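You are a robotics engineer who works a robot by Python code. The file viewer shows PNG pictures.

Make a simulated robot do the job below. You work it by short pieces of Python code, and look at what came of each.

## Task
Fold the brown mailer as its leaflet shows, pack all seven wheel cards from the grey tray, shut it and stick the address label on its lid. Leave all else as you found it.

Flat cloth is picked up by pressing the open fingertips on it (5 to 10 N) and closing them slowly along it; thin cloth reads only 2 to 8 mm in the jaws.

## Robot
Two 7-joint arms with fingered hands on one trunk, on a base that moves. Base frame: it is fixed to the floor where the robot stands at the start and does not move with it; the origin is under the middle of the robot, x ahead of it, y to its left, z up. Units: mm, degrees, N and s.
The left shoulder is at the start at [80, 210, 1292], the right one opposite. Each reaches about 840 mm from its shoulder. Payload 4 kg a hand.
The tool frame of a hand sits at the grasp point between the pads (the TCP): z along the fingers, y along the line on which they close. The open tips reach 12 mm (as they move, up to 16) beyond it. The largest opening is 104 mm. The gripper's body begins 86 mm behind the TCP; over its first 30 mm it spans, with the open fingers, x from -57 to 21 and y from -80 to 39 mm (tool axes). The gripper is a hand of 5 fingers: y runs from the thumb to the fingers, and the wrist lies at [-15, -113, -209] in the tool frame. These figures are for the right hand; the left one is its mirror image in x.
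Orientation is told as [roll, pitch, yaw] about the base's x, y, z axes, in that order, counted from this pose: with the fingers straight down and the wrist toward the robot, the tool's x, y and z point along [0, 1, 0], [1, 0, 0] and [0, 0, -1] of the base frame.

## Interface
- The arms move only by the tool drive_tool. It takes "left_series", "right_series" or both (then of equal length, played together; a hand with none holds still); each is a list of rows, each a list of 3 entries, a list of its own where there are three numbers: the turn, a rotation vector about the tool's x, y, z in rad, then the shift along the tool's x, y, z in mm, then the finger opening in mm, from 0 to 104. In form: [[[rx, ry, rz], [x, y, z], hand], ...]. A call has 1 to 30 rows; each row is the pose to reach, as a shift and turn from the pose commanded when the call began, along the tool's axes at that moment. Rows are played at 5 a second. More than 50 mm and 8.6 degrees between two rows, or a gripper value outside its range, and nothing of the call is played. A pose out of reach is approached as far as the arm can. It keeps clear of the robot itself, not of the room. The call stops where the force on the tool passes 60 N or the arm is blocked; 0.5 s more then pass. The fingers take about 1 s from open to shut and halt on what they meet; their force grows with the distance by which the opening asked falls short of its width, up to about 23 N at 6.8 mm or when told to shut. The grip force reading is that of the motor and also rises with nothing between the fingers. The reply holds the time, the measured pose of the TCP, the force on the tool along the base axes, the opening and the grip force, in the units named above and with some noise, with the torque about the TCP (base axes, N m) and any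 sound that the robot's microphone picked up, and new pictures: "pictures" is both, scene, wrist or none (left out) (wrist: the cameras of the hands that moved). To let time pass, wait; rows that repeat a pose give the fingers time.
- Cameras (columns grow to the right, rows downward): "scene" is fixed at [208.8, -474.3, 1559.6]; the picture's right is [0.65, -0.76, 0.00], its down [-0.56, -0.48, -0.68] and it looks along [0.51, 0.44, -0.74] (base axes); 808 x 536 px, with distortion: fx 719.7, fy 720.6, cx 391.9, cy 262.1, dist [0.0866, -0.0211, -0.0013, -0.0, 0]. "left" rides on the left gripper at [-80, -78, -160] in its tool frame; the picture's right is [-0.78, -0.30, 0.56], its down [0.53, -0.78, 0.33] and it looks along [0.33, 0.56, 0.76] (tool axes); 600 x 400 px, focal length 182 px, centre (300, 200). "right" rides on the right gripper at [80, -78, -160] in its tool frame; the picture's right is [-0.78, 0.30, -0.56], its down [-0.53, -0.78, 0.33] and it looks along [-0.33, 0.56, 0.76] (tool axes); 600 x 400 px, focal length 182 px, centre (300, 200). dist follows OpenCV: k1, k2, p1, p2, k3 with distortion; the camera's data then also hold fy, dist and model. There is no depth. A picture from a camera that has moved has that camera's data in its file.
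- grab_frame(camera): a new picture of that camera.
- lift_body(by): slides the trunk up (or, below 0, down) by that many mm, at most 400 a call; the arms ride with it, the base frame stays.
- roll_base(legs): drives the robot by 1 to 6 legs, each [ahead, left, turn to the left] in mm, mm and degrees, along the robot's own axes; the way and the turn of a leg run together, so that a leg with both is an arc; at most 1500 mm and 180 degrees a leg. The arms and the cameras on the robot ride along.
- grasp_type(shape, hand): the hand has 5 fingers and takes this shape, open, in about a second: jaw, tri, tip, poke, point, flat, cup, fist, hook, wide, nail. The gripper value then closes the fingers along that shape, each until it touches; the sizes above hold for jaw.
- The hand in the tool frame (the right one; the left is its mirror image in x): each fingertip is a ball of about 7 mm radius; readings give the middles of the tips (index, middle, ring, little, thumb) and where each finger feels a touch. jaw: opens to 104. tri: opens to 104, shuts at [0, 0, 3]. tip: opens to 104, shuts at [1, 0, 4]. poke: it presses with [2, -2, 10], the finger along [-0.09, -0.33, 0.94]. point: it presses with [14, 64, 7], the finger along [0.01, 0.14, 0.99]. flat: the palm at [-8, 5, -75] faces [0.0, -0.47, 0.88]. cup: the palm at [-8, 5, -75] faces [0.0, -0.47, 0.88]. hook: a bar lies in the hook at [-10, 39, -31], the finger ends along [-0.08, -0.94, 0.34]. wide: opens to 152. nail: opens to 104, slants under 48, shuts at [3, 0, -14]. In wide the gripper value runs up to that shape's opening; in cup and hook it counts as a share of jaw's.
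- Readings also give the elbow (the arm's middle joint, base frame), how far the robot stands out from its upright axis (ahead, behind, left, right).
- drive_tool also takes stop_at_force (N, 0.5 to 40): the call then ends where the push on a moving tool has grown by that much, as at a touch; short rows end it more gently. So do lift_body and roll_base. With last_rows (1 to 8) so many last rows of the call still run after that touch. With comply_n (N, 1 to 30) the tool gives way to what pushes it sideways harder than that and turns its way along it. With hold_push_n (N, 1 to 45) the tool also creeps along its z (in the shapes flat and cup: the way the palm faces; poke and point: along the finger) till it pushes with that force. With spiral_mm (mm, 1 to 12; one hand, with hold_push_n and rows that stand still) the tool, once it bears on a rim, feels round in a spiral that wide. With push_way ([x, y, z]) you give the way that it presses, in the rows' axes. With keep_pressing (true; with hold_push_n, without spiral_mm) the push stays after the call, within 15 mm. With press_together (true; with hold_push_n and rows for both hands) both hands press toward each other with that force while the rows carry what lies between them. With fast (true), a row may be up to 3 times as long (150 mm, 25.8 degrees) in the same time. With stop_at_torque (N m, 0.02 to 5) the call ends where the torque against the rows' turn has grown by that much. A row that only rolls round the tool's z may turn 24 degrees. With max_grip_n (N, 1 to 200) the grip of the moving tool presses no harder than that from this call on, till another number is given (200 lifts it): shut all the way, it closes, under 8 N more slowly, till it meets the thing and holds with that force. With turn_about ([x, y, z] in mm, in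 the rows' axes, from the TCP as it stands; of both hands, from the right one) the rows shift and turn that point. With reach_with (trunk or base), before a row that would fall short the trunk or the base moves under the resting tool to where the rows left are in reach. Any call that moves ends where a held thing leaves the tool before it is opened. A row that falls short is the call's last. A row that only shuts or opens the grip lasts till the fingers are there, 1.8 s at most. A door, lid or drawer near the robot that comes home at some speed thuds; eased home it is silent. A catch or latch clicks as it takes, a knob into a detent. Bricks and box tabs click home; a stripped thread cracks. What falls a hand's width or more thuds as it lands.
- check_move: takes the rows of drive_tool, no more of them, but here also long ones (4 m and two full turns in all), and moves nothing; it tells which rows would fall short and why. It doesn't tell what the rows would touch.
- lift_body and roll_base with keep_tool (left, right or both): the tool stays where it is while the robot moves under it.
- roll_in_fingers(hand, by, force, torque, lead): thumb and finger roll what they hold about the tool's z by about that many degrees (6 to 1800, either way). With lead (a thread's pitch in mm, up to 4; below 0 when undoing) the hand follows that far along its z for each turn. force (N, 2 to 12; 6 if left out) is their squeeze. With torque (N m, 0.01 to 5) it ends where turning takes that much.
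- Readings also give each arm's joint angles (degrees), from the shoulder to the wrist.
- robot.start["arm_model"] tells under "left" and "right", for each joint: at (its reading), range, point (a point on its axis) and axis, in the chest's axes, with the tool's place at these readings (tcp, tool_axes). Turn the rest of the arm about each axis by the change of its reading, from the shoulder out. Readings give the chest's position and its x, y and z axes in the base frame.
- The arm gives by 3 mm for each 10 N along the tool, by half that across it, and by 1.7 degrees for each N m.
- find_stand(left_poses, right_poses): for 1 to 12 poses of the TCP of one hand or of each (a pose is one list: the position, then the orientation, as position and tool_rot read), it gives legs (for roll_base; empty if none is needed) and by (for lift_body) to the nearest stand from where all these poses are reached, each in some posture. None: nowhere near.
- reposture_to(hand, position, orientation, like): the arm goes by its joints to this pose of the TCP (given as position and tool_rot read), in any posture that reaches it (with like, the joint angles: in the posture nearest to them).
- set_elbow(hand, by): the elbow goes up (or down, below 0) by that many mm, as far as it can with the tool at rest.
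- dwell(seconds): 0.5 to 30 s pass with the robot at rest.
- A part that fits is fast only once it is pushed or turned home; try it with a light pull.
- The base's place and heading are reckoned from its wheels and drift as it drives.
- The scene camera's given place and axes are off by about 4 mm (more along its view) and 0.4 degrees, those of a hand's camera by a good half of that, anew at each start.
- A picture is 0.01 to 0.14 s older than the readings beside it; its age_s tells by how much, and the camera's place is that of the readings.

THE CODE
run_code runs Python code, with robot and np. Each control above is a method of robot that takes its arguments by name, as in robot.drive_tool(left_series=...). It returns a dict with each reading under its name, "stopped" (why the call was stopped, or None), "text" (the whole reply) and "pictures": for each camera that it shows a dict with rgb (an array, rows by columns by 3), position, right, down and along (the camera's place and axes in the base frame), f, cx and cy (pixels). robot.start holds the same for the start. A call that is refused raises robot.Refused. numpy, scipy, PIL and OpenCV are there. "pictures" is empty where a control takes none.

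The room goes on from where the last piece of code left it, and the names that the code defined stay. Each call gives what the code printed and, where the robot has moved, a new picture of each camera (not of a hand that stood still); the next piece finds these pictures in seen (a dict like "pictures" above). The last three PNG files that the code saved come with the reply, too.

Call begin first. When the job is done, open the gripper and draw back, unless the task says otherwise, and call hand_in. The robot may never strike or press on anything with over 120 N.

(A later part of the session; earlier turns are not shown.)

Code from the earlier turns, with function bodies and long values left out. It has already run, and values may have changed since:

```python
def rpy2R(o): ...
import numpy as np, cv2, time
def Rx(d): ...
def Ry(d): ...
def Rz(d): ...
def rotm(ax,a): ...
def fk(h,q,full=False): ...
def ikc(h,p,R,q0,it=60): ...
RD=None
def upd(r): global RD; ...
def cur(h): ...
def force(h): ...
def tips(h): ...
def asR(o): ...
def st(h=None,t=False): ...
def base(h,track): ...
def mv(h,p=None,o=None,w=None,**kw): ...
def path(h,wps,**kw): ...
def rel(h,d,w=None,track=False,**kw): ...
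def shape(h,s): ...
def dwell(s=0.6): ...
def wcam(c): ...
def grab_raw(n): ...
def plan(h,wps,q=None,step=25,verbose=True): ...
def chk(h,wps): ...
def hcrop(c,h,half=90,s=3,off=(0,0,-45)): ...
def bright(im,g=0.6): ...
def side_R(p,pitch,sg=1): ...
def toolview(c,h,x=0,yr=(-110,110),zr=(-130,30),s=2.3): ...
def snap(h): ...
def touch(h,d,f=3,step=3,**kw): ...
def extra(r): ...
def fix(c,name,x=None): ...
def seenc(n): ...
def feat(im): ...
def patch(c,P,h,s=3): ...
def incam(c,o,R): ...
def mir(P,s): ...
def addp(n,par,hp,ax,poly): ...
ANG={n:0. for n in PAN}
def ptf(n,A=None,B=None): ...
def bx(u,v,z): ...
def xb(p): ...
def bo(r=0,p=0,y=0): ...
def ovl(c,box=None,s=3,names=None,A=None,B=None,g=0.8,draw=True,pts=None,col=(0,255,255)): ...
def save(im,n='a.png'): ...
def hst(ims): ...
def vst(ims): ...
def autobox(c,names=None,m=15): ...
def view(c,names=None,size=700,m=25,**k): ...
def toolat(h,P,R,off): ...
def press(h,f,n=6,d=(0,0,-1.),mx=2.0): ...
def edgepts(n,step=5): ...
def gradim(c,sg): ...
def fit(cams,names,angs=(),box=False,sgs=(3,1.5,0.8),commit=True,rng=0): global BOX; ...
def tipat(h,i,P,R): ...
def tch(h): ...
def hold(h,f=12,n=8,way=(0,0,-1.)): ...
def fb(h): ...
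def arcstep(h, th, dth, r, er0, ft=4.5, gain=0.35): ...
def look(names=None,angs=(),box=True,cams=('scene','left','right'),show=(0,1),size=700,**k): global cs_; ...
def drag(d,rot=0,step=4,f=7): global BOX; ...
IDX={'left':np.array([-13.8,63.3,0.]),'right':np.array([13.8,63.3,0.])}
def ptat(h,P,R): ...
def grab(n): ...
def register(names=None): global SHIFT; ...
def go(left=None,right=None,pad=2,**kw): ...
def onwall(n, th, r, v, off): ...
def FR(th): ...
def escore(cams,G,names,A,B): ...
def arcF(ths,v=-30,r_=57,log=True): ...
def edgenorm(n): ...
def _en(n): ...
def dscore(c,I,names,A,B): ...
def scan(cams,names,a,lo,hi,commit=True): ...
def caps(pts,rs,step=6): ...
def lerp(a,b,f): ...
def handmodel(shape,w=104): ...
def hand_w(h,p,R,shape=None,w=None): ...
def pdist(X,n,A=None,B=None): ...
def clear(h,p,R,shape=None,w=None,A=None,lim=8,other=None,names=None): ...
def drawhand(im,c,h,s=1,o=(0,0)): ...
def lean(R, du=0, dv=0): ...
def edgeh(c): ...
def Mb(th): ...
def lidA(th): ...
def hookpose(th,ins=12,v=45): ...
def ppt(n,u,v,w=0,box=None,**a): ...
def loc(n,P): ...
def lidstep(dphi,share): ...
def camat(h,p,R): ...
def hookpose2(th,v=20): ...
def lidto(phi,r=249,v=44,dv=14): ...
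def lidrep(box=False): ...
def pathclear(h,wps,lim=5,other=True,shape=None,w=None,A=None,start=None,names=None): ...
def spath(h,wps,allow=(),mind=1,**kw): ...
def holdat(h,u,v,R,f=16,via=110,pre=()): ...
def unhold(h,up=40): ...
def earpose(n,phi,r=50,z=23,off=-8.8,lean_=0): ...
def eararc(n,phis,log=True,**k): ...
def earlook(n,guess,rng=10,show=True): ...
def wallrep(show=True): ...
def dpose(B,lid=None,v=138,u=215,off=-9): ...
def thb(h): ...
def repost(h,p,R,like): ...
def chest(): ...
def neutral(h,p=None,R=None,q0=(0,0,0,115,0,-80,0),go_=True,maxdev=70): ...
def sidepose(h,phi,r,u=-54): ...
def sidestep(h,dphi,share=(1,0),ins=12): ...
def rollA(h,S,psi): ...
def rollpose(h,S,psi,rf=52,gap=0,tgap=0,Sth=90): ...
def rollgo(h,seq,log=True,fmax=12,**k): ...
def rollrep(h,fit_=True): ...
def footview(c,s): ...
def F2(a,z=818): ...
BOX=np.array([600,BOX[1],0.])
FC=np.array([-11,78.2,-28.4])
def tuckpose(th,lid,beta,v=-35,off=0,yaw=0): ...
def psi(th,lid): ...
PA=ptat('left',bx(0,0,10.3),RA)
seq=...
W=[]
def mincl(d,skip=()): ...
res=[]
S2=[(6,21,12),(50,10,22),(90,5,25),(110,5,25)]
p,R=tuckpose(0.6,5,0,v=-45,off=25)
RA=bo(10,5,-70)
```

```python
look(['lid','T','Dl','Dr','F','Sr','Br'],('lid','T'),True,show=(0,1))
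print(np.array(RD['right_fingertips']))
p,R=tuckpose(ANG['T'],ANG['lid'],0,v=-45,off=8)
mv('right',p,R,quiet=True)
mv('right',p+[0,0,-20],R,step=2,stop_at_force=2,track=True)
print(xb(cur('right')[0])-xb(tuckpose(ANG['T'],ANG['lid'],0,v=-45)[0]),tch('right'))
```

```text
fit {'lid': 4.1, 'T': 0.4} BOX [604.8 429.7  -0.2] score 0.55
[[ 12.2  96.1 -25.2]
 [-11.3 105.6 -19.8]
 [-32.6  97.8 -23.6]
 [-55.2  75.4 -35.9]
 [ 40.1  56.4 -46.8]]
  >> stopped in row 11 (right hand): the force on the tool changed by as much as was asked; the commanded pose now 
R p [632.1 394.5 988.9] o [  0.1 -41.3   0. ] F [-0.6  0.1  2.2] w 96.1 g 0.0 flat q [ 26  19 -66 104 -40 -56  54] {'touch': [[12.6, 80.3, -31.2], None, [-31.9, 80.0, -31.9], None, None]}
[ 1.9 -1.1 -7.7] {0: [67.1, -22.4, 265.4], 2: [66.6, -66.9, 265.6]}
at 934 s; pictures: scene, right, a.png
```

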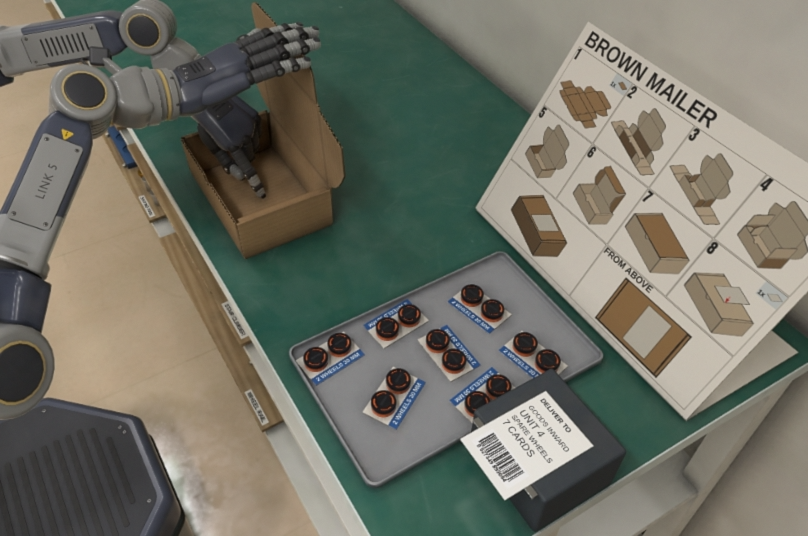

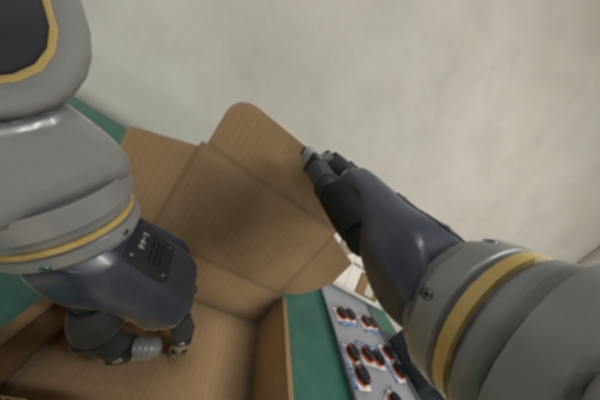

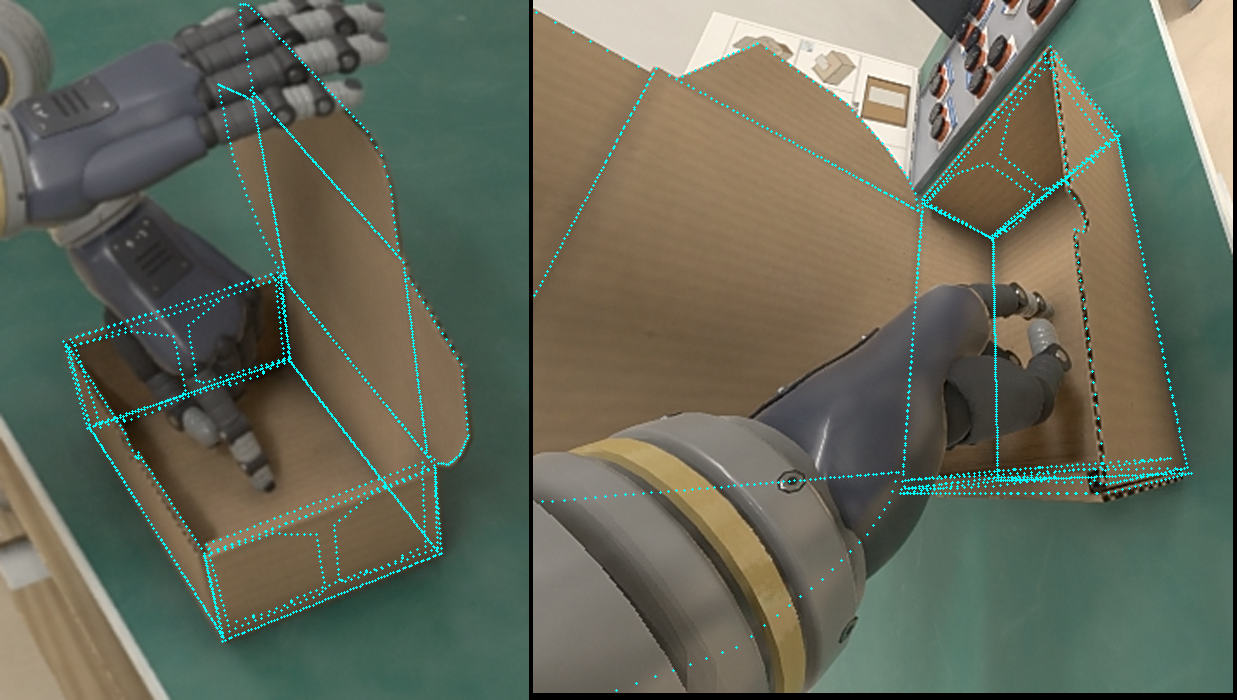

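```python
OFF=-10
def tstep(seq,off=None,**k):
    W=[tuckpose(th,l,b,v=-45,off=OFF if off is None else off) for th,l,b in seq]
    for (p,R),(th,l,b) in zip(W,seq):
        d=clear('right',p,R,'flat',A={'T':th,'lid':l},other=True,lim=4,names=['F','Sr','Rr','Rl','Dr'])
        if d: print('near',d)
    r=path('right',W,step=5,ang=2,track=True,quiet=True,**k)
    print(seq[-1],'F',fb('right'),'T',tch('right'),'LF',fb('left'),'model tip',xb(ppt('T',336.5,-45,0,T=seq[-1][0],lid=seq[-1][1])))
tstep([(0.4,4.1,0)])
tstep([(2,12,3)])
tstep([(5,20,10)])
look(['lid','T','Dr'],('lid','T'),False,show=(0,1),rng=20)
```

```text
(0.4, 4.1, 0) F [-0.1 -0.3  2.2] T {0: [62.8, -22.9, 265.5], 2: [61.9, -67.3, 264.8]} LF [ 2.5 -3.9 17.1] model tip [ 65.6 -45.  268.5]
(2, 12, 3) F [ 0.3 -0.8  4.3] T {0: [36.2, -22.7, 263.9], 2: [35.8, -66.5, 263.3]} LF [ 2.5 -4.7 15.3] model tip [ 36.6 -45.  265.4]
(5, 20, 10) F [-0.5  0.2  4.4] T {0: [5.6, -21.8, 256.6], 2: [6.6, -65.5, 256.4]} LF [ 2.7 -5.2 16. ] model tip [  6.6 -45.  257.3]
fit {'lid': 22.2, 'T': 0.3} BOX [604.8 429.7  -0.2] score 0.56
at 938 s; pictures: scene, right, left, a.png
```

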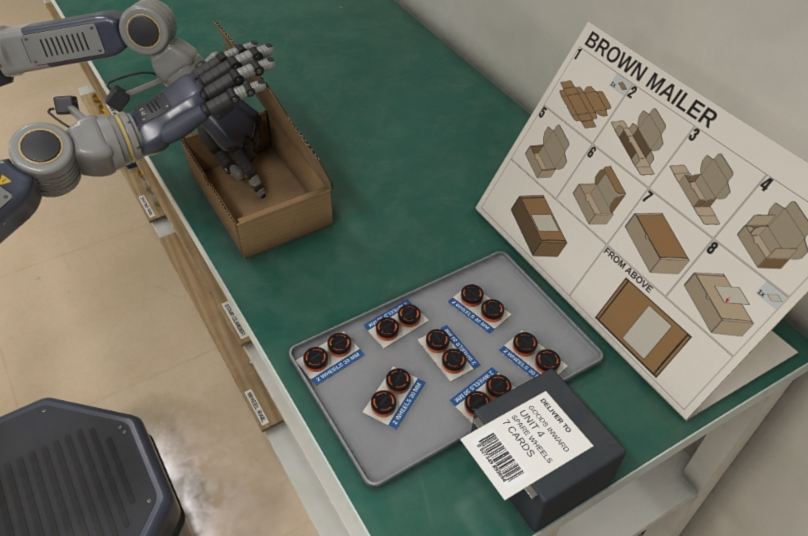

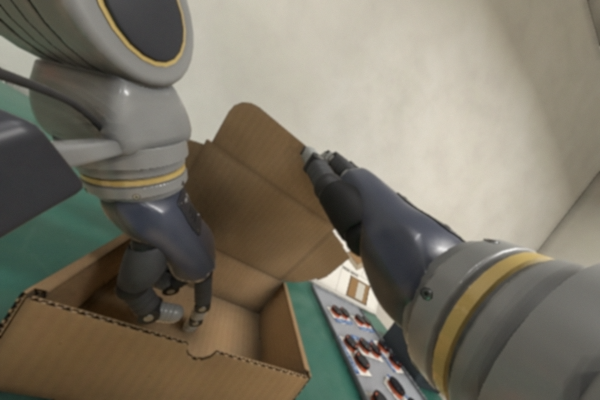

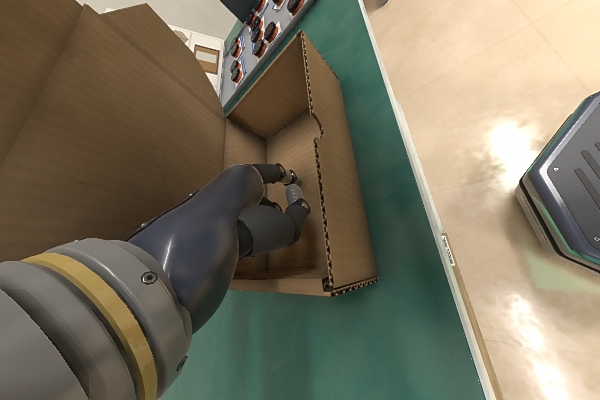

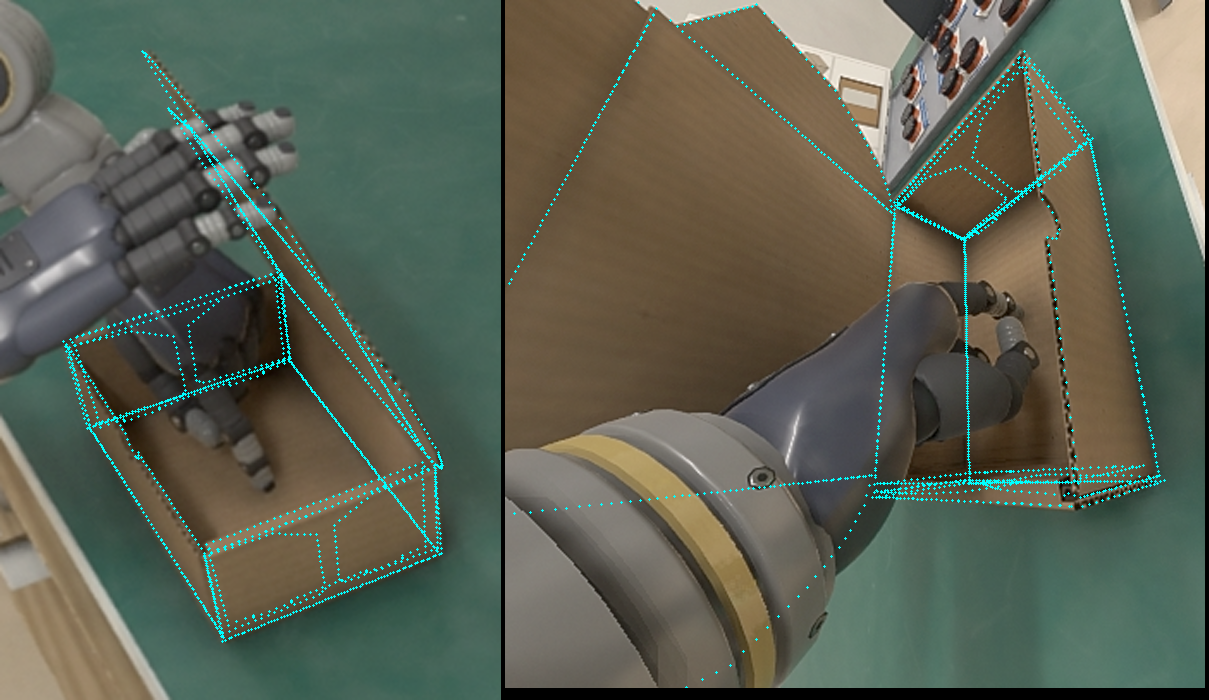

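```python
tstep([(15,18,14)],off=-12,stop_at_force=22)
tstep([(30,14,16)],off=-13,stop_at_force=22)
look(['lid','T','Dr'],('lid','T'),False,show=(0,1),rng=30)
```

```text
(15, 18, 14) F [-2.9 -1.   7.7] T {0: [3.2, -20.9, 254.2], 2: [2.8, -65.8, 253.5]} LF [ 2.6 -4.1 15.8] model tip [  3.2 -45.  254.7]
(30, 14, 16) F [-3.9 -0.5 12.7] T {0: [-0.6, -21.1, 251.4], 1: [-0.5, -43.1, 252.0], 2: [-0.6, -64.5, 252.0]} LF [ 4.1 -4.8 15.4] model tip [  2.6 -45.  249.8]
fit {'lid': 22.6, 'T': 7.0} BOX [604.8 429.7  -0.2] score 0.56
at 941 s; pictures: scene, right, a.png
```

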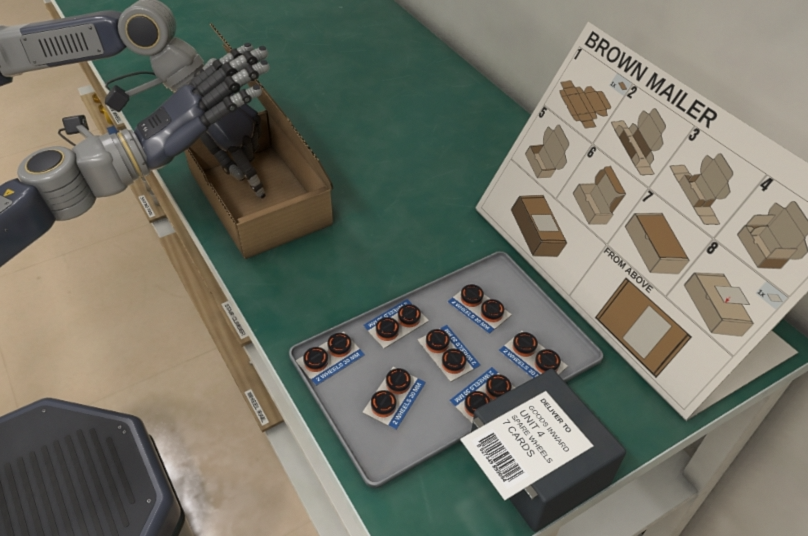

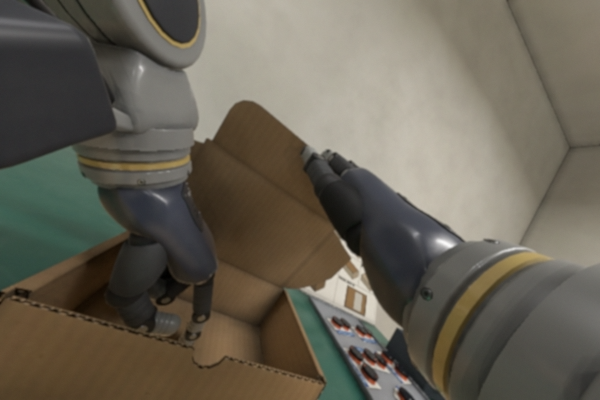

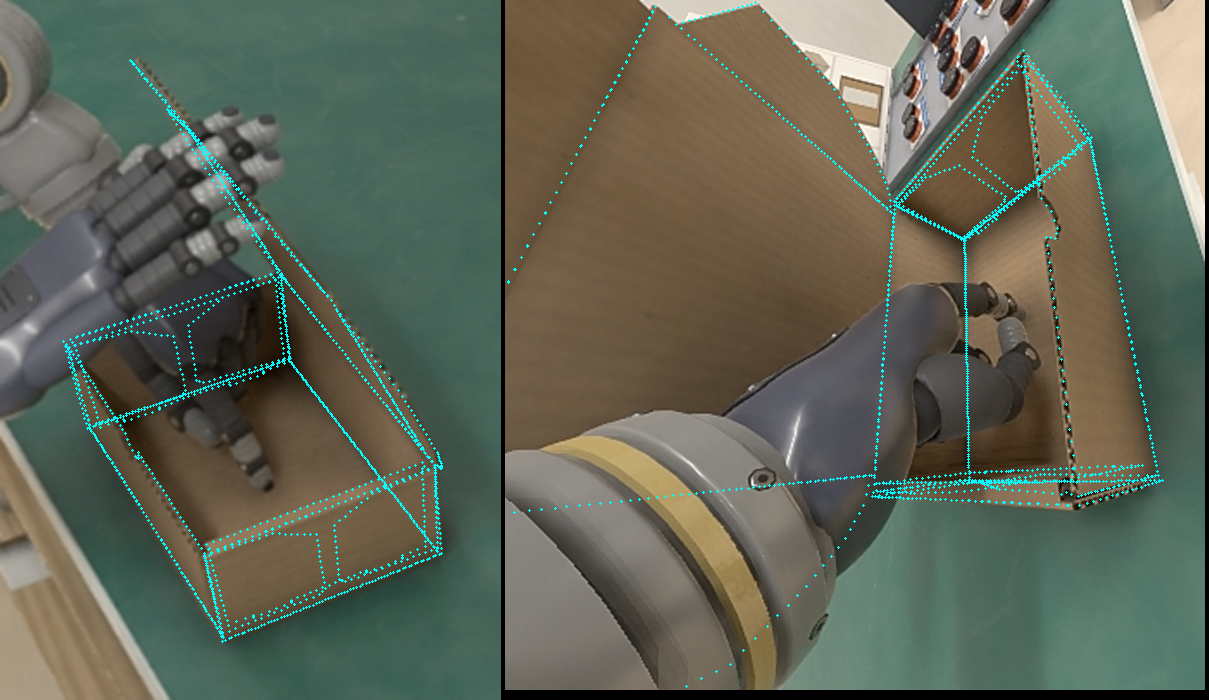

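```python
tstep([(45,10,17)],off=-12,stop_at_force=15)
tstep([(60,7,19)],off=-10,stop_at_force=15)
look(['lid','T','Dr'],('lid','T'),False,show=(0,1),rng=60)
```

```text
(45, 10, 17) F [-5.4  0.1 15.3] T {0: [-0.1, -22.1, 248.1], 1: [1.3, -43.7, 248.5], 2: [1.1, -64.8, 248.8]} LF [ 3.3 -4.3 15.2] model tip [  3.6 -45.  242.4]
(60, 7, 19) F [-0.8  0.7  4.2] T {0: [6.6, -20.2, 226.3]} LF [ 2.8 -3.4 16. ] model tip [  3.8 -45.  231.8]
fit {'lid': 104.1, 'T': 21.1} BOX [604.8 429.7  -0.2] score 0.45
at 944 s; pictures: scene, right, a.png
```

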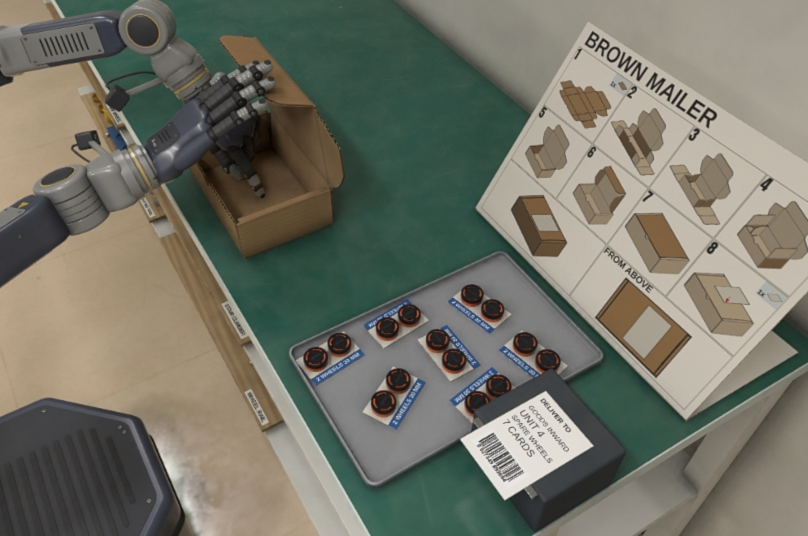

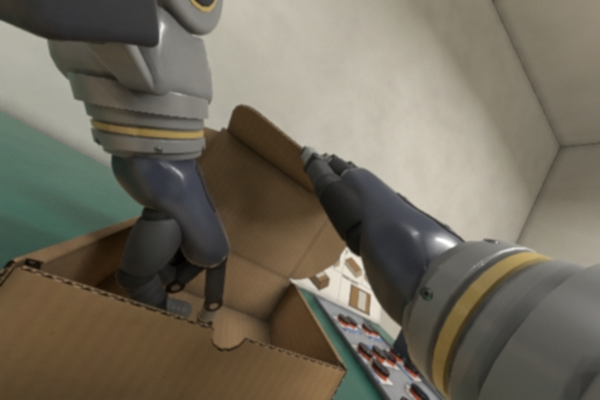

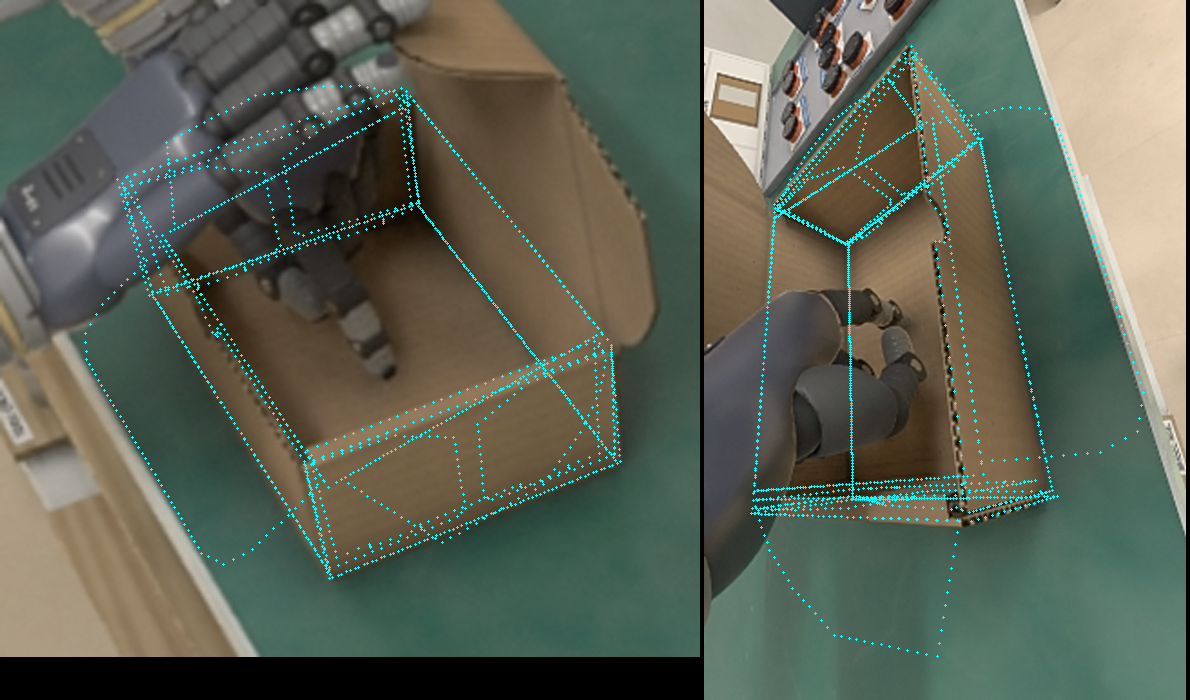

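```python
ANG['lid']=5;ANG['T']=66
look(['lid','T','Dr'],('lid','T'),False,show=(0,2),rng=6)
tstep([(75,6,22)],off=-6,stop_at_force=10)
tstep([(90,5,24)],off=-5,stop_at_force=10)
ANG['lid']=4;ANG['T']=92
look(['lid','T','Dr'],('lid','T'),False,show=(0,2),rng=6)
```

```text
fit {'lid': 5.4, 'T': 66.1} BOX [604.8 429.7  -0.2] score 0.59
(75, 6, 22) F [-1.7  0.3  4.5] T {0: [0.7, -21.4, 219.7], 2: [0.4, -65.6, 220.4]} LF [ 1.9 -2.4 17.8] model tip [  1.3 -45.  217.3]
(90, 5, 24) F [-2.3  0.4  3.1] T {0: [2.3, -20.9, 205.7], 2: [1.1, -65.1, 205.7]} LF [ 1.8 -2.8 17.1] model tip [  2.4 -45.  202. ]
fit {'lid': 3.8, 'T': 89.0} BOX [604.8 429.7  -0.2] score 0.59
at 947 s; pictures: scene, right, left, a.png
```

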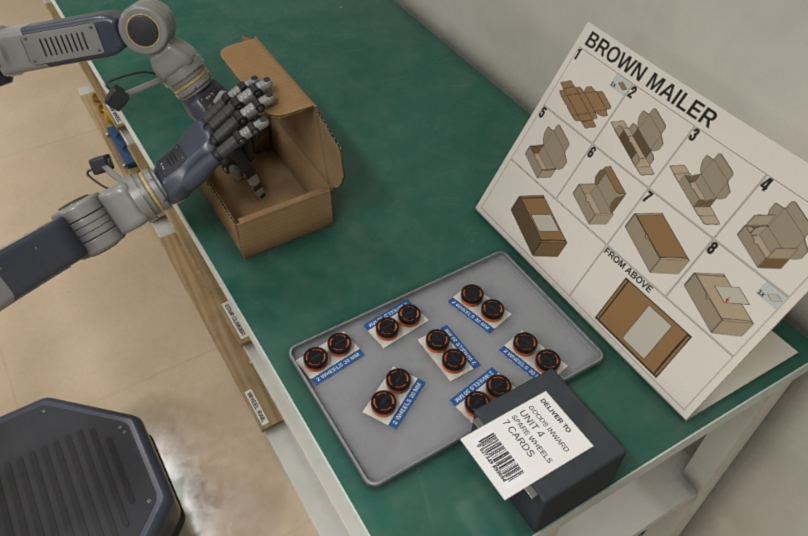

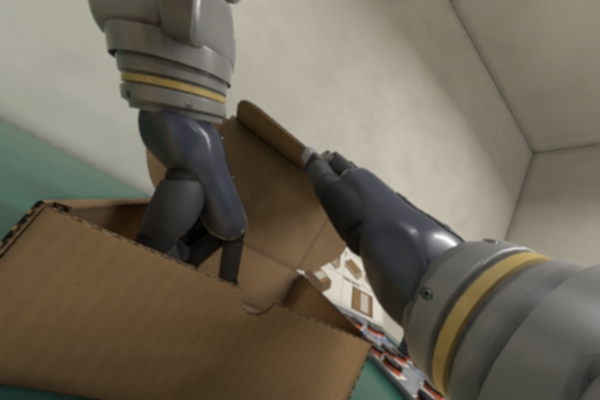

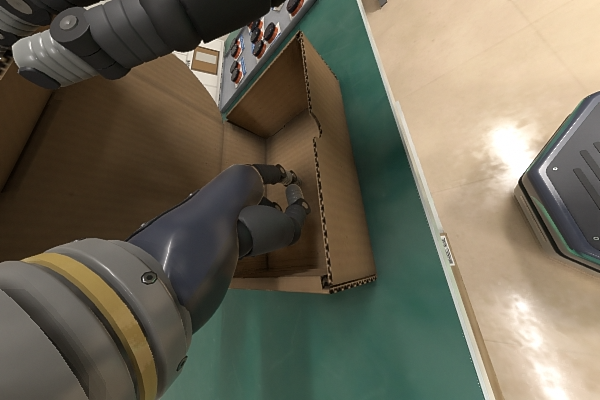

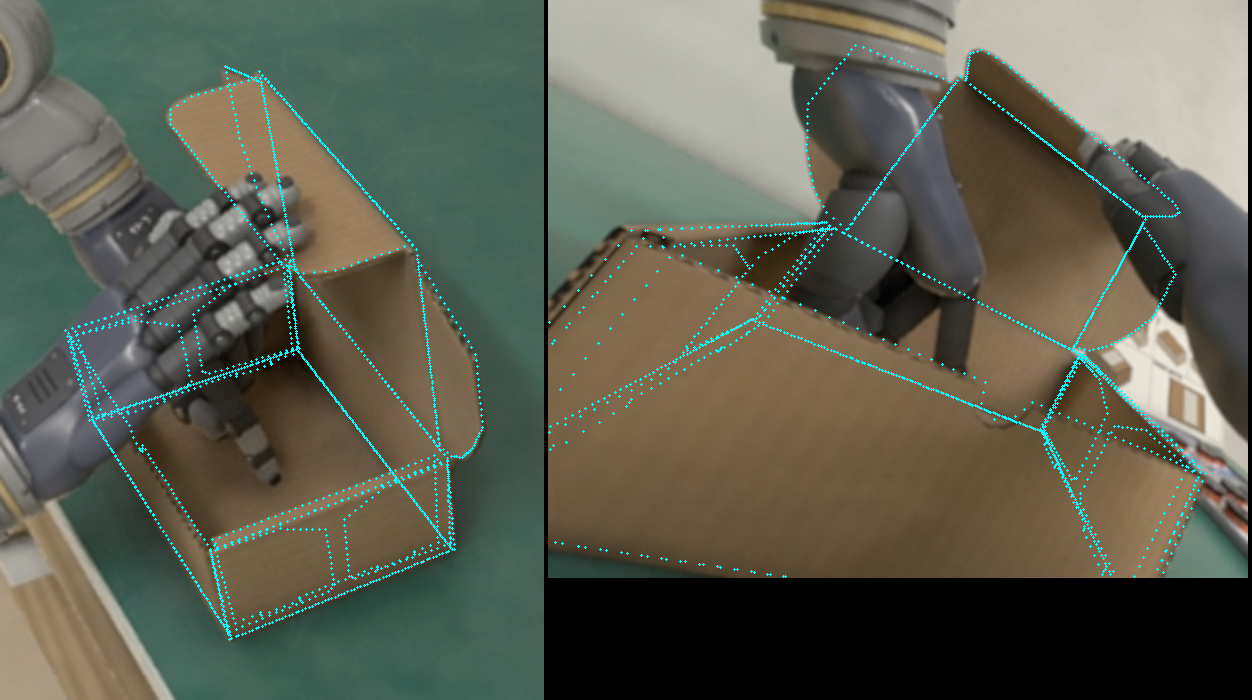

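```python
tstep([(100,2,24),(110,0,24)],off=-5,stop_at_force=10)
ANG['lid']=0;ANG['T']=110
look(['lid','T','Dr'],('lid','T'),False,show=(0,2),rng=6)
tstep([(95,2,24),(80,4,22),(65,5,20)],off=-3)
p,R=cur('right');mv('right',p+[-25,0,25],quiet=True)
ANG['lid']=4;ANG['T']=76
look(['lid','T','Dr'],('lid','T'),False,show=(0,2),rng=9)
```

```text
(110, 0, 24) F [-1.3 -1.   2.2] T {2: [18.2, -65.4, 184.1]} LF [ 2.3 -4.1 16.8] model tip [ 17.2 -45.  185.7]
fit {'lid': -1.2, 'T': 113.5} BOX [604.8 429.7  -0.2] score 0.64
(65, 5, 20) F [0.3 0.2 0.7] T {} LF [ 0.9 -2.9 16.5] model tip [  7.1 -45.  229.1]
fit {'lid': 2.2, 'T': 75.7} BOX [604.8 429.7  -0.2] score 0.66
at 953 s; pictures: scene, right, a.png
```

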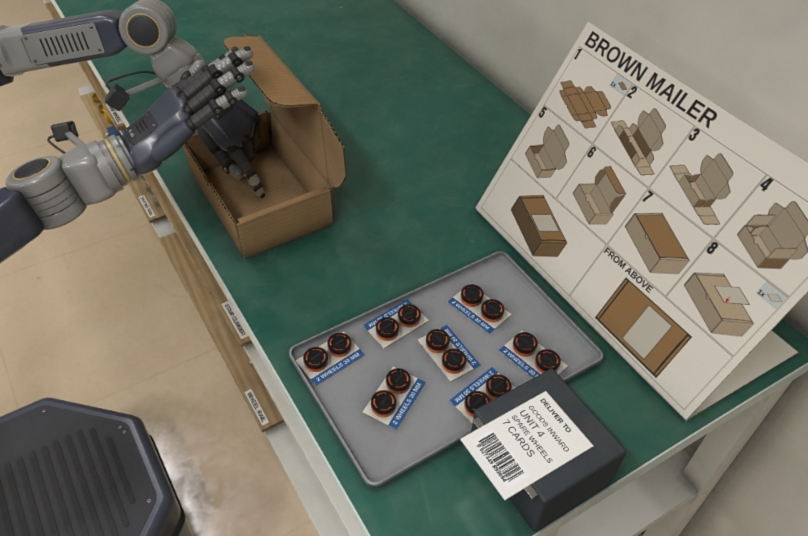

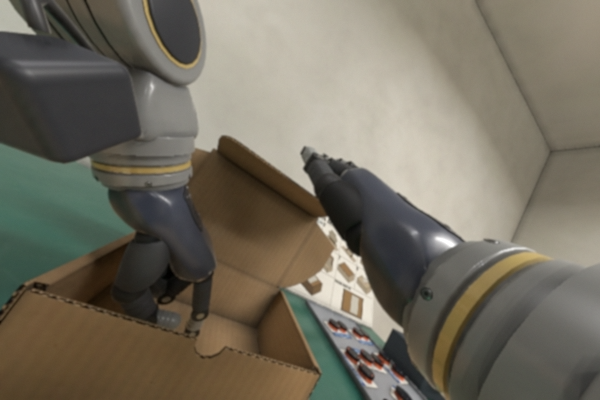

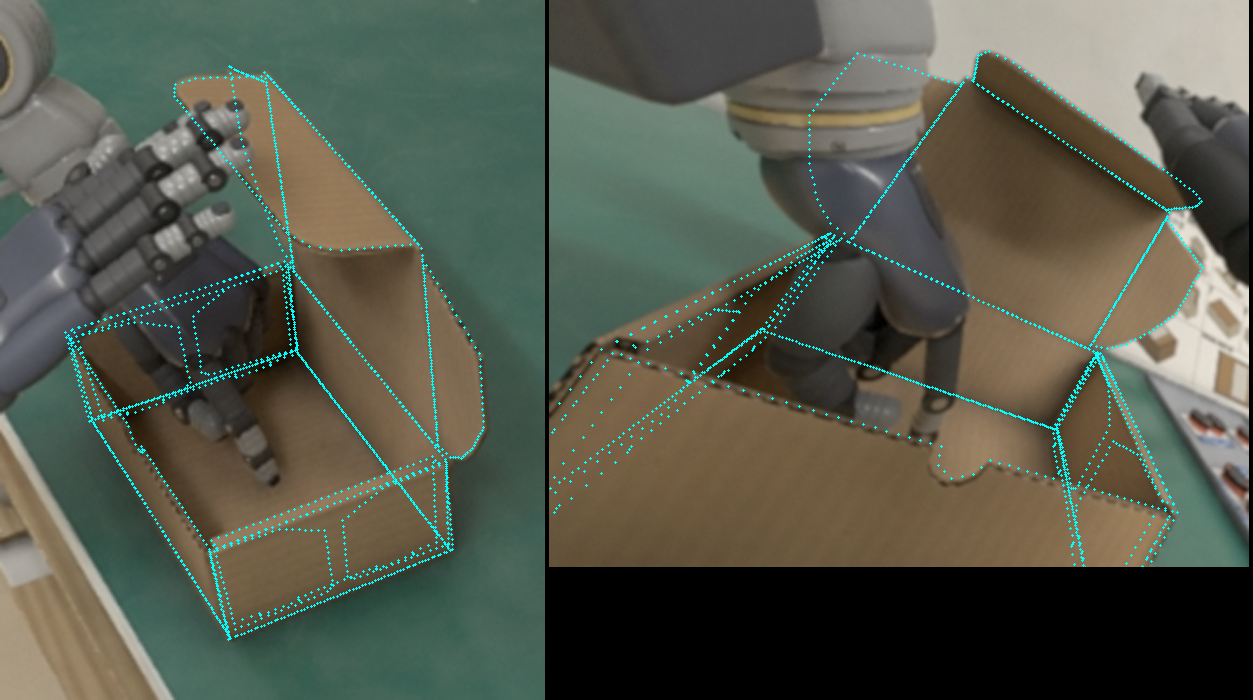

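```python
def dpose(k,th,lid,o,s=40,d=38,off=0):
    sg=1 if k=='l' else -1;h='left' if k=='l' else 'right'
    P=ppt('D'+k,137.7+s,sg*(96.7+d),-(8.6+off),**{'D'+k:th,'lid':lid})
    R=bo(o[0]*-sg,o[1],o[2]*-sg)
    return ptat(h,P,R),R
DS=[(0,2,(0,-35,88),10),(0,2,(0,-35,88),0),(15,10,(0,-35,88),0),(30,14,(0,-35,86),0),(50,10,(0,-35,82),0),(70,6,(0,-35,78),0),(90,2,(0,-35,74),0),(110,0,(0,-38,70),0),(125,-3,(0,-40,66),0)]
W=[]
for th,l,o,off in DS:
    p,R=dpose('r',th,l,o,off=off);W.append((p,R))
    print(th,xb(p+R@IDX['right']),clear('right',p,R,'point',A={'Dr':th,'lid':l},other=True),clear('left',*cur('left'),A={'Dr':th,'lid':l},names=['T','Dr','lid','Dl']))
p,R=cur('right');R0=bo(0,-35,60)
pre=[(p+[-40,-120,0],bo(0,-45,20)),(ptat('right',bx(30,-200,150),R0),R0),(ptat('right',bx(88,-190,120),W[0][1]),W[0][1])]
plan('right',pre+W)
print(pathclear('right',pre+W[:1],shape='point'))
```

```text
0 [  91.1 -134.7  109.7] {} {'index-table': 2}
0 [  81.1 -134.7  109.8] {'index-Dr': -1} {'index-table': 2}
15 [  65.4 -135.6  109.3] {'index-Dr': 0} {'index-table': 2}
30 [  52.8 -133.9  106.7] {'index-Dr': 0} {'index-table': 2}
50 [  43.5 -127.7  106.3] {'index-Dr': 0} {'index-table': 2}
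70 [  37.  -117.8  107.6] {'index-Dr': 0} {'index-table': 2}
90 [  34.5 -105.3  110. ] {'index-Dr': 0} {'index-table': 2}
110 [ 35.2 -91.8 111.4] {'index-Dr': 0} {'index-table': 2}
125 [ 40.  -81.9 113. ] {'index-Dr': 0} {'index-table': 2}
  plan [534. 276. 968.] q [-106.  -65.   51.   79. -162.  -68.  171.] err 51.2 51.2 elbow [ 208.  -35. 1117.] wrist [420.  72. 933.]
  plan [620. 178. 914.] q [-106.  -65.   67.   93. -121.    2.  171.] err 113.5 113.5 elbow [ 205.  -34. 1113.] wrist [ 447.  120. 1023.]
  plan [704. 187. 884.] q [-106.  -65.   59.   86. -140.  -18.  171.] err 207.4 207.4 elbow [ 207.  -35. 1115.] wrist [436.  98. 973.]
  plan [707. 242. 873.] q [-106.  -65.   56.   87. -137.  -22.  171.] err 205.9 205.7 elbow [ 207.  -35. 1116.] wrist [424. 108. 965.]
  plan [697. 242. 873.] q [-106.  -65.   55.   87. -137.  -22.  171.] err 200.9 200.9 elbow [ 208.  -35. 1116.] wrist [422. 110. 964.]
  plan [681. 241. 873.] q [-106.  -65.   57.   91. -139.  -15.  171.] err 192.4 192.4 elbow [ 207.  -35. 1116.] wrist [422. 123. 977.]
  plan [667. 243. 870.] q [-106.  -65.   56.   91. -138.  -15.  171.] err 180.8 180.8 elbow [ 207.  -35. 1116.] wrist [419. 126. 975.]
  plan [654. 249. 870.] q [-106.  -65.   56.   92. -135.  -13.  171.] err 164.1 164.1 elbow [ 207.  -35. 1116.] wrist [417. 131. 978.]
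  plan [644. 258. 871.] q [-106.  -65.   56.   94. -132.  -11.  171.] err 147.9 147.9 elbow [ 207.  -35. 1116.] wrist [415. 137. 984.]
  plan [638. 271. 874.] q [-106.  -65.   57.   96. -130.   -9.  171.] err 133.1 133.1 elbow [ 207.  -35. 1116.] wrist [415. 143. 990.]
  plan [635. 286. 872.] q [-106.  -65.   56.   96. -127.  -12.  171.] err 122.0 122.0 elbow [ 207.  -35. 1116.] wrist [411. 145. 989.]
  plan [637. 298. 872.] q [-106.  -65.   56.   96. -125.  -13.  171.] err 113.6 113.6 elbow [ 207.  -35. 1116.] wrist [410. 147. 989.]
{}
at 953 s; pictures: none, as the robot has not moved
```

```python
st('right')
p,R=cur('right')
pre=[(p+[-40,-90,10],bo(0,-20,0)),(p+[-40,-160,10],bo(0,-10,30)),(ptat('right',bx(30,-200,150),R0),R0),(ptat('right',bx(88,-190,120),W[0][1]),W[0][1])]
plan('right',pre+W)
print(pathclear('right',pre+W[:1],shape='point'),pathclear('right',pre[:1],shape='flat'))
```

```text
R p [574.  396.3 967.6] o [ -0.  -61.4  -0.3] F [ 0.3  0.1 -1. ] w 0.1 g 0.0 flat q [  26  -14  -52  100 -118  -27  105] {}
  plan [534. 306. 978.] q [-106.  -65.   58.  103. -136.  -19.  171.] err 57.0 57.0 elbow [ 207.  -35. 1116.] wrist [ 399.  172. 1013.]
  plan [534. 236. 978.] q [-106.  -65.   45.   81. -152.  -59.  171.] err 169.1 169.1 elbow [ 210.  -35. 1119.] wrist [396.  88. 918.]
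  plan [620. 178. 914.] q [-106.  -65.   67.   93. -121.    2.  171.] err 163.0 113.5 elbow [ 205.  -34. 1113.] wrist [ 447.  120. 1023.]
  plan [704. 187. 884.] q [-106.  -65.   59.   86. -140.  -18.  171.] err 207.4 207.4 elbow [ 207.  -35. 1115.] wrist [436.  98. 973.]
  plan [707. 242. 873.] q [-106.  -65.   56.   87. -137.  -22.  171.] err 205.9 205.7 elbow [ 207.  -35. 1116.] wrist [424. 108. 965.]
  plan [697. 242. 873.] q [-106.  -65.   55.   87. -137.  -22.  171.] err 200.9 200.9 elbow [ 208.  -35. 1116.] wrist [422. 110. 964.]
  plan [681. 241. 873.] q [-106.  -65.   57.   91. -139.  -15.  171.] err 192.4 192.4 elbow [ 207.  -35. 1116.] wrist [422. 123. 977.]
  plan [667. 243. 870.] q [-106.  -65.   56.   91. -138.  -15.  171.] err 180.8 180.8 elbow [ 207.  -35. 1116.] wrist [419. 126. 975.]
  plan [654. 249. 870.] q [-106.  -65.   56.   92. -135.  -13.  171.] err 164.1 164.1 elbow [ 207.  -35. 1116.] wrist [417. 131. 978.]
  plan [644. 258. 871.] q [-106.  -65.   56.   94. -132.  -11.  171.] err 147.9 147.9 elbow [ 207.  -35. 1116.] wrist [415. 137. 984.]
  plan [638. 271. 874.] q [-106.  -65.   57.   96. -130.   -9.  171.] err 133.1 133.1 elbow [ 207.  -35. 1116.] wrist [415. 143. 990.]
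  plan [635. 286. 872.] q [-106.  -65.   56.   96. -127.  -12.  171.] err 122.0 122.0 elbow [ 207.  -35. 1116.] wrist [411. 145. 989.]
  plan [637. 298. 872.] q [-106.  -65.   56.   96. -125.  -13.  171.] err 113.6 113.6 elbow [ 207.  -35. 1116.] wrist [410. 147. 989.]
{} {}
at 953 s; pictures: none, as the robot has not moved
```

```python
pre=[(p+[-10,-10,50],bo(0,-40,0)),(p+[-30,-60,50],bo(0,-15,0)),(p+[-30,-160,30],bo(0,-10,30)),(ptat('right',bx(30,-200,150),R0),R0),(ptat('right',bx(88,-190,120),W[0][1]),W[0][1])]
plan('right',pre+W)
print(pathclear('right',pre+W[:1],shape='point'),pathclear('right',pre[:2],shape='flat'))
```

```text
plan [ 564.  386. 1018.] q [-106.  -58.   65.  106. -155.  -18.  171.] err 16.1 15.4 elbow [ 201.  -17. 1079.] wrist [ 403.  200. 1033.]
  plan [ 544.  336. 1018.] q [-106.  -65.   71.  115. -126.    7.  171.] err 43.6 43.6 elbow [ 205.  -34. 1112.] wrist [ 397.  197. 1097.]
  plan [544. 236. 998.] q [-106.  -65.   90.   78.  -36.   75.   77.] err 89.9 27.8 elbow [ 203.  -31. 1106.] wrist [ 499.   13. 1087.]
  plan [620. 178. 914.] q [-106.  -59.   87.   68.  -40.   54.   85.] err 25.4 22.3 elbow [ 199.  -19. 1081.] wrist [ 493.   -7. 1021.]
  plan [704. 187. 884.] q [-106.  -60.   82.   64.  -40.   54.   74.] err 158.3 158.3 elbow [ 200.  -22. 1086.] wrist [488. -19. 998.]
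  plan [707. 242. 873.] q [-106.  -55.   82.   70.  -45.   48.   76.] err 163.5 163.5 elbow [ 196.   -8. 1063.] wrist [483.  30. 980.]
  plan [697. 242. 873.] q [-106.  -55.   81.   70.  -45.   49.   76.] err 156.3 156.3 elbow [ 196.   -8. 1063.] wrist [483.  29. 980.]
  plan [681. 241. 873.] q [-106.  -55.   81.   70.  -45.   51.   76.] err 145.1 145.1 elbow [ 196.   -9. 1064.] wrist [483.  27. 981.]
  plan [667. 243. 870.] q [-106.  -55.   81.   70.  -45.   52.   76.] err 130.0 130.0 elbow [ 196.   -7. 1062.] wrist [482.  30. 978.]
  plan [654. 249. 870.] q [-106.  -54.   81.   71.  -45.   51.   77.] err 110.8 110.8 elbow [ 195.   -5. 1059.] wrist [481.  39. 977.]
  plan [644. 258. 871.] q [-106.  -53.   81.   73.  -45.   48.   78.] err 92.9 92.9 elbow [ 194.   -2. 1055.] wrist [480.  54. 977.]
  plan [638. 271. 874.] q [-106.  -49.   86.   72.  -54.   49.   85.] err 87.4 87.4 elbow [ 190.   12. 1036.] wrist [481.  55. 972.]
  plan [635. 286. 872.] q [-106.  -45.   86.   73.  -54.   47.   85.] err 76.0 76.0 elbow [ 187.   25. 1022.] wrist [477.  73. 960.]
  plan [637. 298. 872.] q [-106.  -42.   86.   74.  -54.   44.   84.] err 68.8 68.8 elbow [ 184.   34. 1012.] wrist [473.  88. 953.]
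{} {}
at 953 s; pictures: none, as the robot has not moved
```

```python
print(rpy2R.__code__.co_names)
R0=np.array([[0,1,0],[1,0,0],[0,0,-1.]])
q=RD['right_joint angles'];cp,cR=chest();pp,RR=fk('right',q);print(cp+cR@pp,cur('right')[0]);print((cR@RR).round(2).tolist(),cur('right')[1].round(2).tolist())
# list global names that helpers rely on
import types
used=set()
def names(co):
    s=set(co.co_names)
    for c_ in co.co_consts:
        if isinstance(c_,types.CodeType): s|=names(c_)
    return s
for k,f in list(globals().items()):
    if isinstance(f,types.FunctionType) and f.__globals__ is globals(): used|=names(f.__code__)
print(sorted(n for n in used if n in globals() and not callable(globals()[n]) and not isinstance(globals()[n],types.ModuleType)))
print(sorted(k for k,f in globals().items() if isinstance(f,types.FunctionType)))
```

```text
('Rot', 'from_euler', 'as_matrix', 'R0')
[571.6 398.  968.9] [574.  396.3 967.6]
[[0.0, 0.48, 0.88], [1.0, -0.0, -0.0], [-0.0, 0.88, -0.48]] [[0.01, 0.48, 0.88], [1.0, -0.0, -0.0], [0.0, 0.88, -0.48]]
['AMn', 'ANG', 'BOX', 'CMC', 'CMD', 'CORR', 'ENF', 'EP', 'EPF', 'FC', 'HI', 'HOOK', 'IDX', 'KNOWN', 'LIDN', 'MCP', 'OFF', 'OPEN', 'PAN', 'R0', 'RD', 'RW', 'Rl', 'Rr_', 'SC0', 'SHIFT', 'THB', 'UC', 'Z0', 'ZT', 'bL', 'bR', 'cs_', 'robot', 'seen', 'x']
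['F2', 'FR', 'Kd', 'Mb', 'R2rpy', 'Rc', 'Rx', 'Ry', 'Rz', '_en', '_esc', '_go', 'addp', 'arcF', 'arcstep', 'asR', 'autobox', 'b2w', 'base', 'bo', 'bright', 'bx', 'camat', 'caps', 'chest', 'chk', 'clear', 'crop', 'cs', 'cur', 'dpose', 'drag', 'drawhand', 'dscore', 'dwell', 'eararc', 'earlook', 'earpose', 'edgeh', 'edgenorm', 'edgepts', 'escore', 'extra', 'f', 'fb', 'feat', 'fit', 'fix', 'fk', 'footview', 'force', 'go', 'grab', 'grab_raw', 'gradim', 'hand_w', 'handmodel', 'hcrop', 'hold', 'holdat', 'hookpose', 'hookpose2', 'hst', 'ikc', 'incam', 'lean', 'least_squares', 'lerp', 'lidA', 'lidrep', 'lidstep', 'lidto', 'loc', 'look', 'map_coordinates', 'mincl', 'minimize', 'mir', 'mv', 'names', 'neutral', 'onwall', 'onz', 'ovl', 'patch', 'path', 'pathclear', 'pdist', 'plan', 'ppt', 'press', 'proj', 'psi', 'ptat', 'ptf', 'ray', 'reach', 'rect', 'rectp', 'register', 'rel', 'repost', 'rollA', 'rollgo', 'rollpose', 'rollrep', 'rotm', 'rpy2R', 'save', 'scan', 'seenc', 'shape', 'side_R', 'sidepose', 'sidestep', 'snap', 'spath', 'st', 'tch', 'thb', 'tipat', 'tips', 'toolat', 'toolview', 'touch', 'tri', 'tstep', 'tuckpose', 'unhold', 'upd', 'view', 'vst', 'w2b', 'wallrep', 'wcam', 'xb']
at 953 s; pictures: none, as the robot has not moved
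```

```python
W=[]
for th,l,o,off in DS:
    p,R=dpose('r',th,l,o,off=off);W.append((p,R))
    print(th,xb(p+R@IDX['right']),clear('right',p,R,'point',A={'Dr':th,'lid':l},other=True))
p,R=cur('right');Rm=bo(0,-35,60)
pre=[(p+[-20,-50,40],bo(0,-35,0)),(p+[-30,-160,20],bo(0,-20,30)),(ptat('right',bx(30,-200,150),Rm),Rm),(ptat('right',bx(88,-190,120),W[0][1]),W[0][1])]
plan('right',pre+W)
print(pathclear('right',pre+W[:1],shape='point'),pathclear('right',pre[:1],shape='flat'))
```

```text
0 [  91.1 -134.7  109.7] {}
0 [  81.1 -134.7  109.8] {'index-Dr': -1}
15 [  65.4 -135.6  109.3] {'index-Dr': 0}
30 [  52.8 -133.9  106.7] {'index-Dr': 0}
50 [  43.5 -127.7  106.3] {'index-Dr': 0}
70 [  37.  -117.8  107.6] {'index-Dr': 0}
90 [  34.5 -105.3  110. ] {'index-Dr': 0}
110 [ 35.2 -91.8 111.4] {'index-Dr': 0}
125 [ 40.  -81.9 113. ] {'index-Dr': 0}
  plan [ 554.  346. 1008.] q [ 38.  -1. -64. 124. -30. -57.  26.] err 0.2 0.1 elbow [124. 229. 933.] wrist [ 341.  332. 1114.]
  plan [544. 236. 988.] q [ 59.  18. -42. 116.  47. -80. -29.] err 0.2 0.0 elbow [176. 161. 943.] wrist [ 397.  135. 1145.]
  plan [620. 178. 914.] q [ 52.  39. -35.  59.  93. -83. -85.] err 0.2 0.2 elbow [245.  91. 989.] wrist [ 525.  -14. 1020.]
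  plan [704. 187. 884.] q [  27.   68.  -36.    3.  100.  -94. -118.] err 45.0 45.0 elbow [ 384.  105. 1104.] wrist [ 651.   -3. 1018.]
  plan [707. 242. 873.] q [  21.   66.  -35.    3.  100.  -90. -117.] err 41.8 36.5 elbow [ 391.  128. 1096.] wrist [ 664.   45. 1003.]
  plan [697. 242. 873.] q [  22.   66.  -35.    3.  100.  -92. -117.] err 30.9 30.9 elbow [ 390.  127. 1095.] wrist [ 662.   43. 1000.]
  plan [681. 241. 873.] q [  22.   65.  -35.    3.  100.  -94. -118.] err 22.6 22.6 elbow [ 387.  125. 1092.] wrist [658.  38. 994.]
  plan [667. 243. 870.] q [  23.   64.  -35.    3.  100.  -95. -118.] err 11.0 11.0 elbow [ 384.  124. 1088.] wrist [652.  34. 984.]
  plan [654. 249. 870.] q [  27.   58.  -34.   14.  100.  -93. -112.] err 0.1 0.1 elbow [ 361.  115. 1062.] wrist [639.  36. 976.]
  plan [644. 258. 871.] q [  33.   49.  -35.   32.   99.  -88. -102.] err 0.1 0.1 elbow [ 323.  109. 1026.] wrist [613.  47. 978.]
  plan [638. 271. 874.] q [ 36.  43. -36.  44.  97. -83. -96.] err 0.1 0.1 elbow [ 297.  113. 1004.] wrist [593.  62. 980.]
  plan [635. 286. 872.] q [ 37.  38. -35.  49.  97. -79. -95.] err 0.0 0.0 elbow [278. 123. 987.] wrist [574.  76. 967.]
  plan [637. 298. 872.] q [ 37.  34. -34.  54.  97. -74. -93.] err 0.0 0.0 elbow [263. 133. 975.] wrist [560.  90. 960.]
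{'index-T': 3} {}
at 953 s; pictures: none, as the robot has not moved
```

```python
def dpose(k,th,lid,o,s=40,d=38,off=0):
    sg=1 if k=='l' else -1;h='left' if k=='l' else 'right'
    P=ppt('D'+k,137.7+s,sg*(96.7+d),-(8.6+off),**{'D'+k:th,'lid':lid})
    R=Rz(BOX[2])@Ry(o[2] if len(o)>2 else 0)@Rx(-sg*o[0])@rpy2R((0,0,-sg*o[1]))
    return ptat(h,P,R),R
def rch(h,p,R,q0=(30,30,-30,70,60,-80,-60)):
    cp,cR=chest();q,e=ikc(h,cR.T@(p-cp),cR.T@R,q0,150);return q.round().astype(int),round(e,1)
for t in (25,35,45):
    for y in (20,35,50,65):
        p,R=dpose('r',0,2,(t,y),off=6);p1,R1=dpose('r',30,14,(t,y));p2,R2=dpose('r',0,2,(t,y))
        print(t,y,rch('right',p,R),clear('right',p2,R2,'point',A={'Dr':0,'lid':2}),clear('right',p1,R1,'point',A={'Dr':30,'lid':14}))
```

```text
25 20 (array([ 32,  29, -23,  79,  50, -72, -20]), 0.0) {'index-Dr': -8} {'index-Dr': 0, 'thumb-Dr': 0}
25 35 (array([ 32,  35, -22,  67,  62, -75, -41]), 0.0) {'index-Dr': -7} {'index-Dr': 0, 'thumb-Dr': 3}
25 50 (array([ 31,  43, -22,  52,  72, -80, -62]), 0.0) {'index-Dr': -5} {'index-Dr': 0}
25 65 (array([ 27,  54, -22,  31,  79, -85, -83]), 0.3) {'index-Dr': -3} {'index-Dr': 0}
35 20 (array([ 32,  28, -20,  73,  60, -71, -25]), 0.0) {'index-Dr': -6} {'index-Dr': 0, 'thumb-Dr': 2}
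35 35 (array([ 32,  34, -19,  60,  72, -75, -47]), 0.0) {'index-Dr': -5} {'index-Dr': 0, 'thumb-Dr': 6}
35 50 (array([ 30,  44, -19,  42,  81, -81, -68]), 0.3) {'index-Dr': -4} {'index-Dr': 0}
35 65 (array([ 25,  58, -19,  14,  87, -87, -94]), 0.2) {'index-Dr': -2} {'index-Dr': 0}
45 20 (array([ 32,  28, -17,  67,  70, -71, -30]), 0.3) {'index-Dr': -5} {'index-Dr': 0, 'thumb-Dr': 5}
45 35 (array([ 31,  35, -16,  51,  81, -76, -53]), 0.0) {'index-Dr': -4} {'index-Dr': 0}
45 50 (array([ 28,  46, -16,  30,  89, -83, -76]), 0.1) {'index-Dr': -3} {'index-Dr': 0}
45 65 (array([  24,   60,  -16,    3,   93,  -89, -101]), 10.6) {'index-Dr': -2} {'index-Dr': 0}
at 953 s; pictures: none, as the robot has not moved
```

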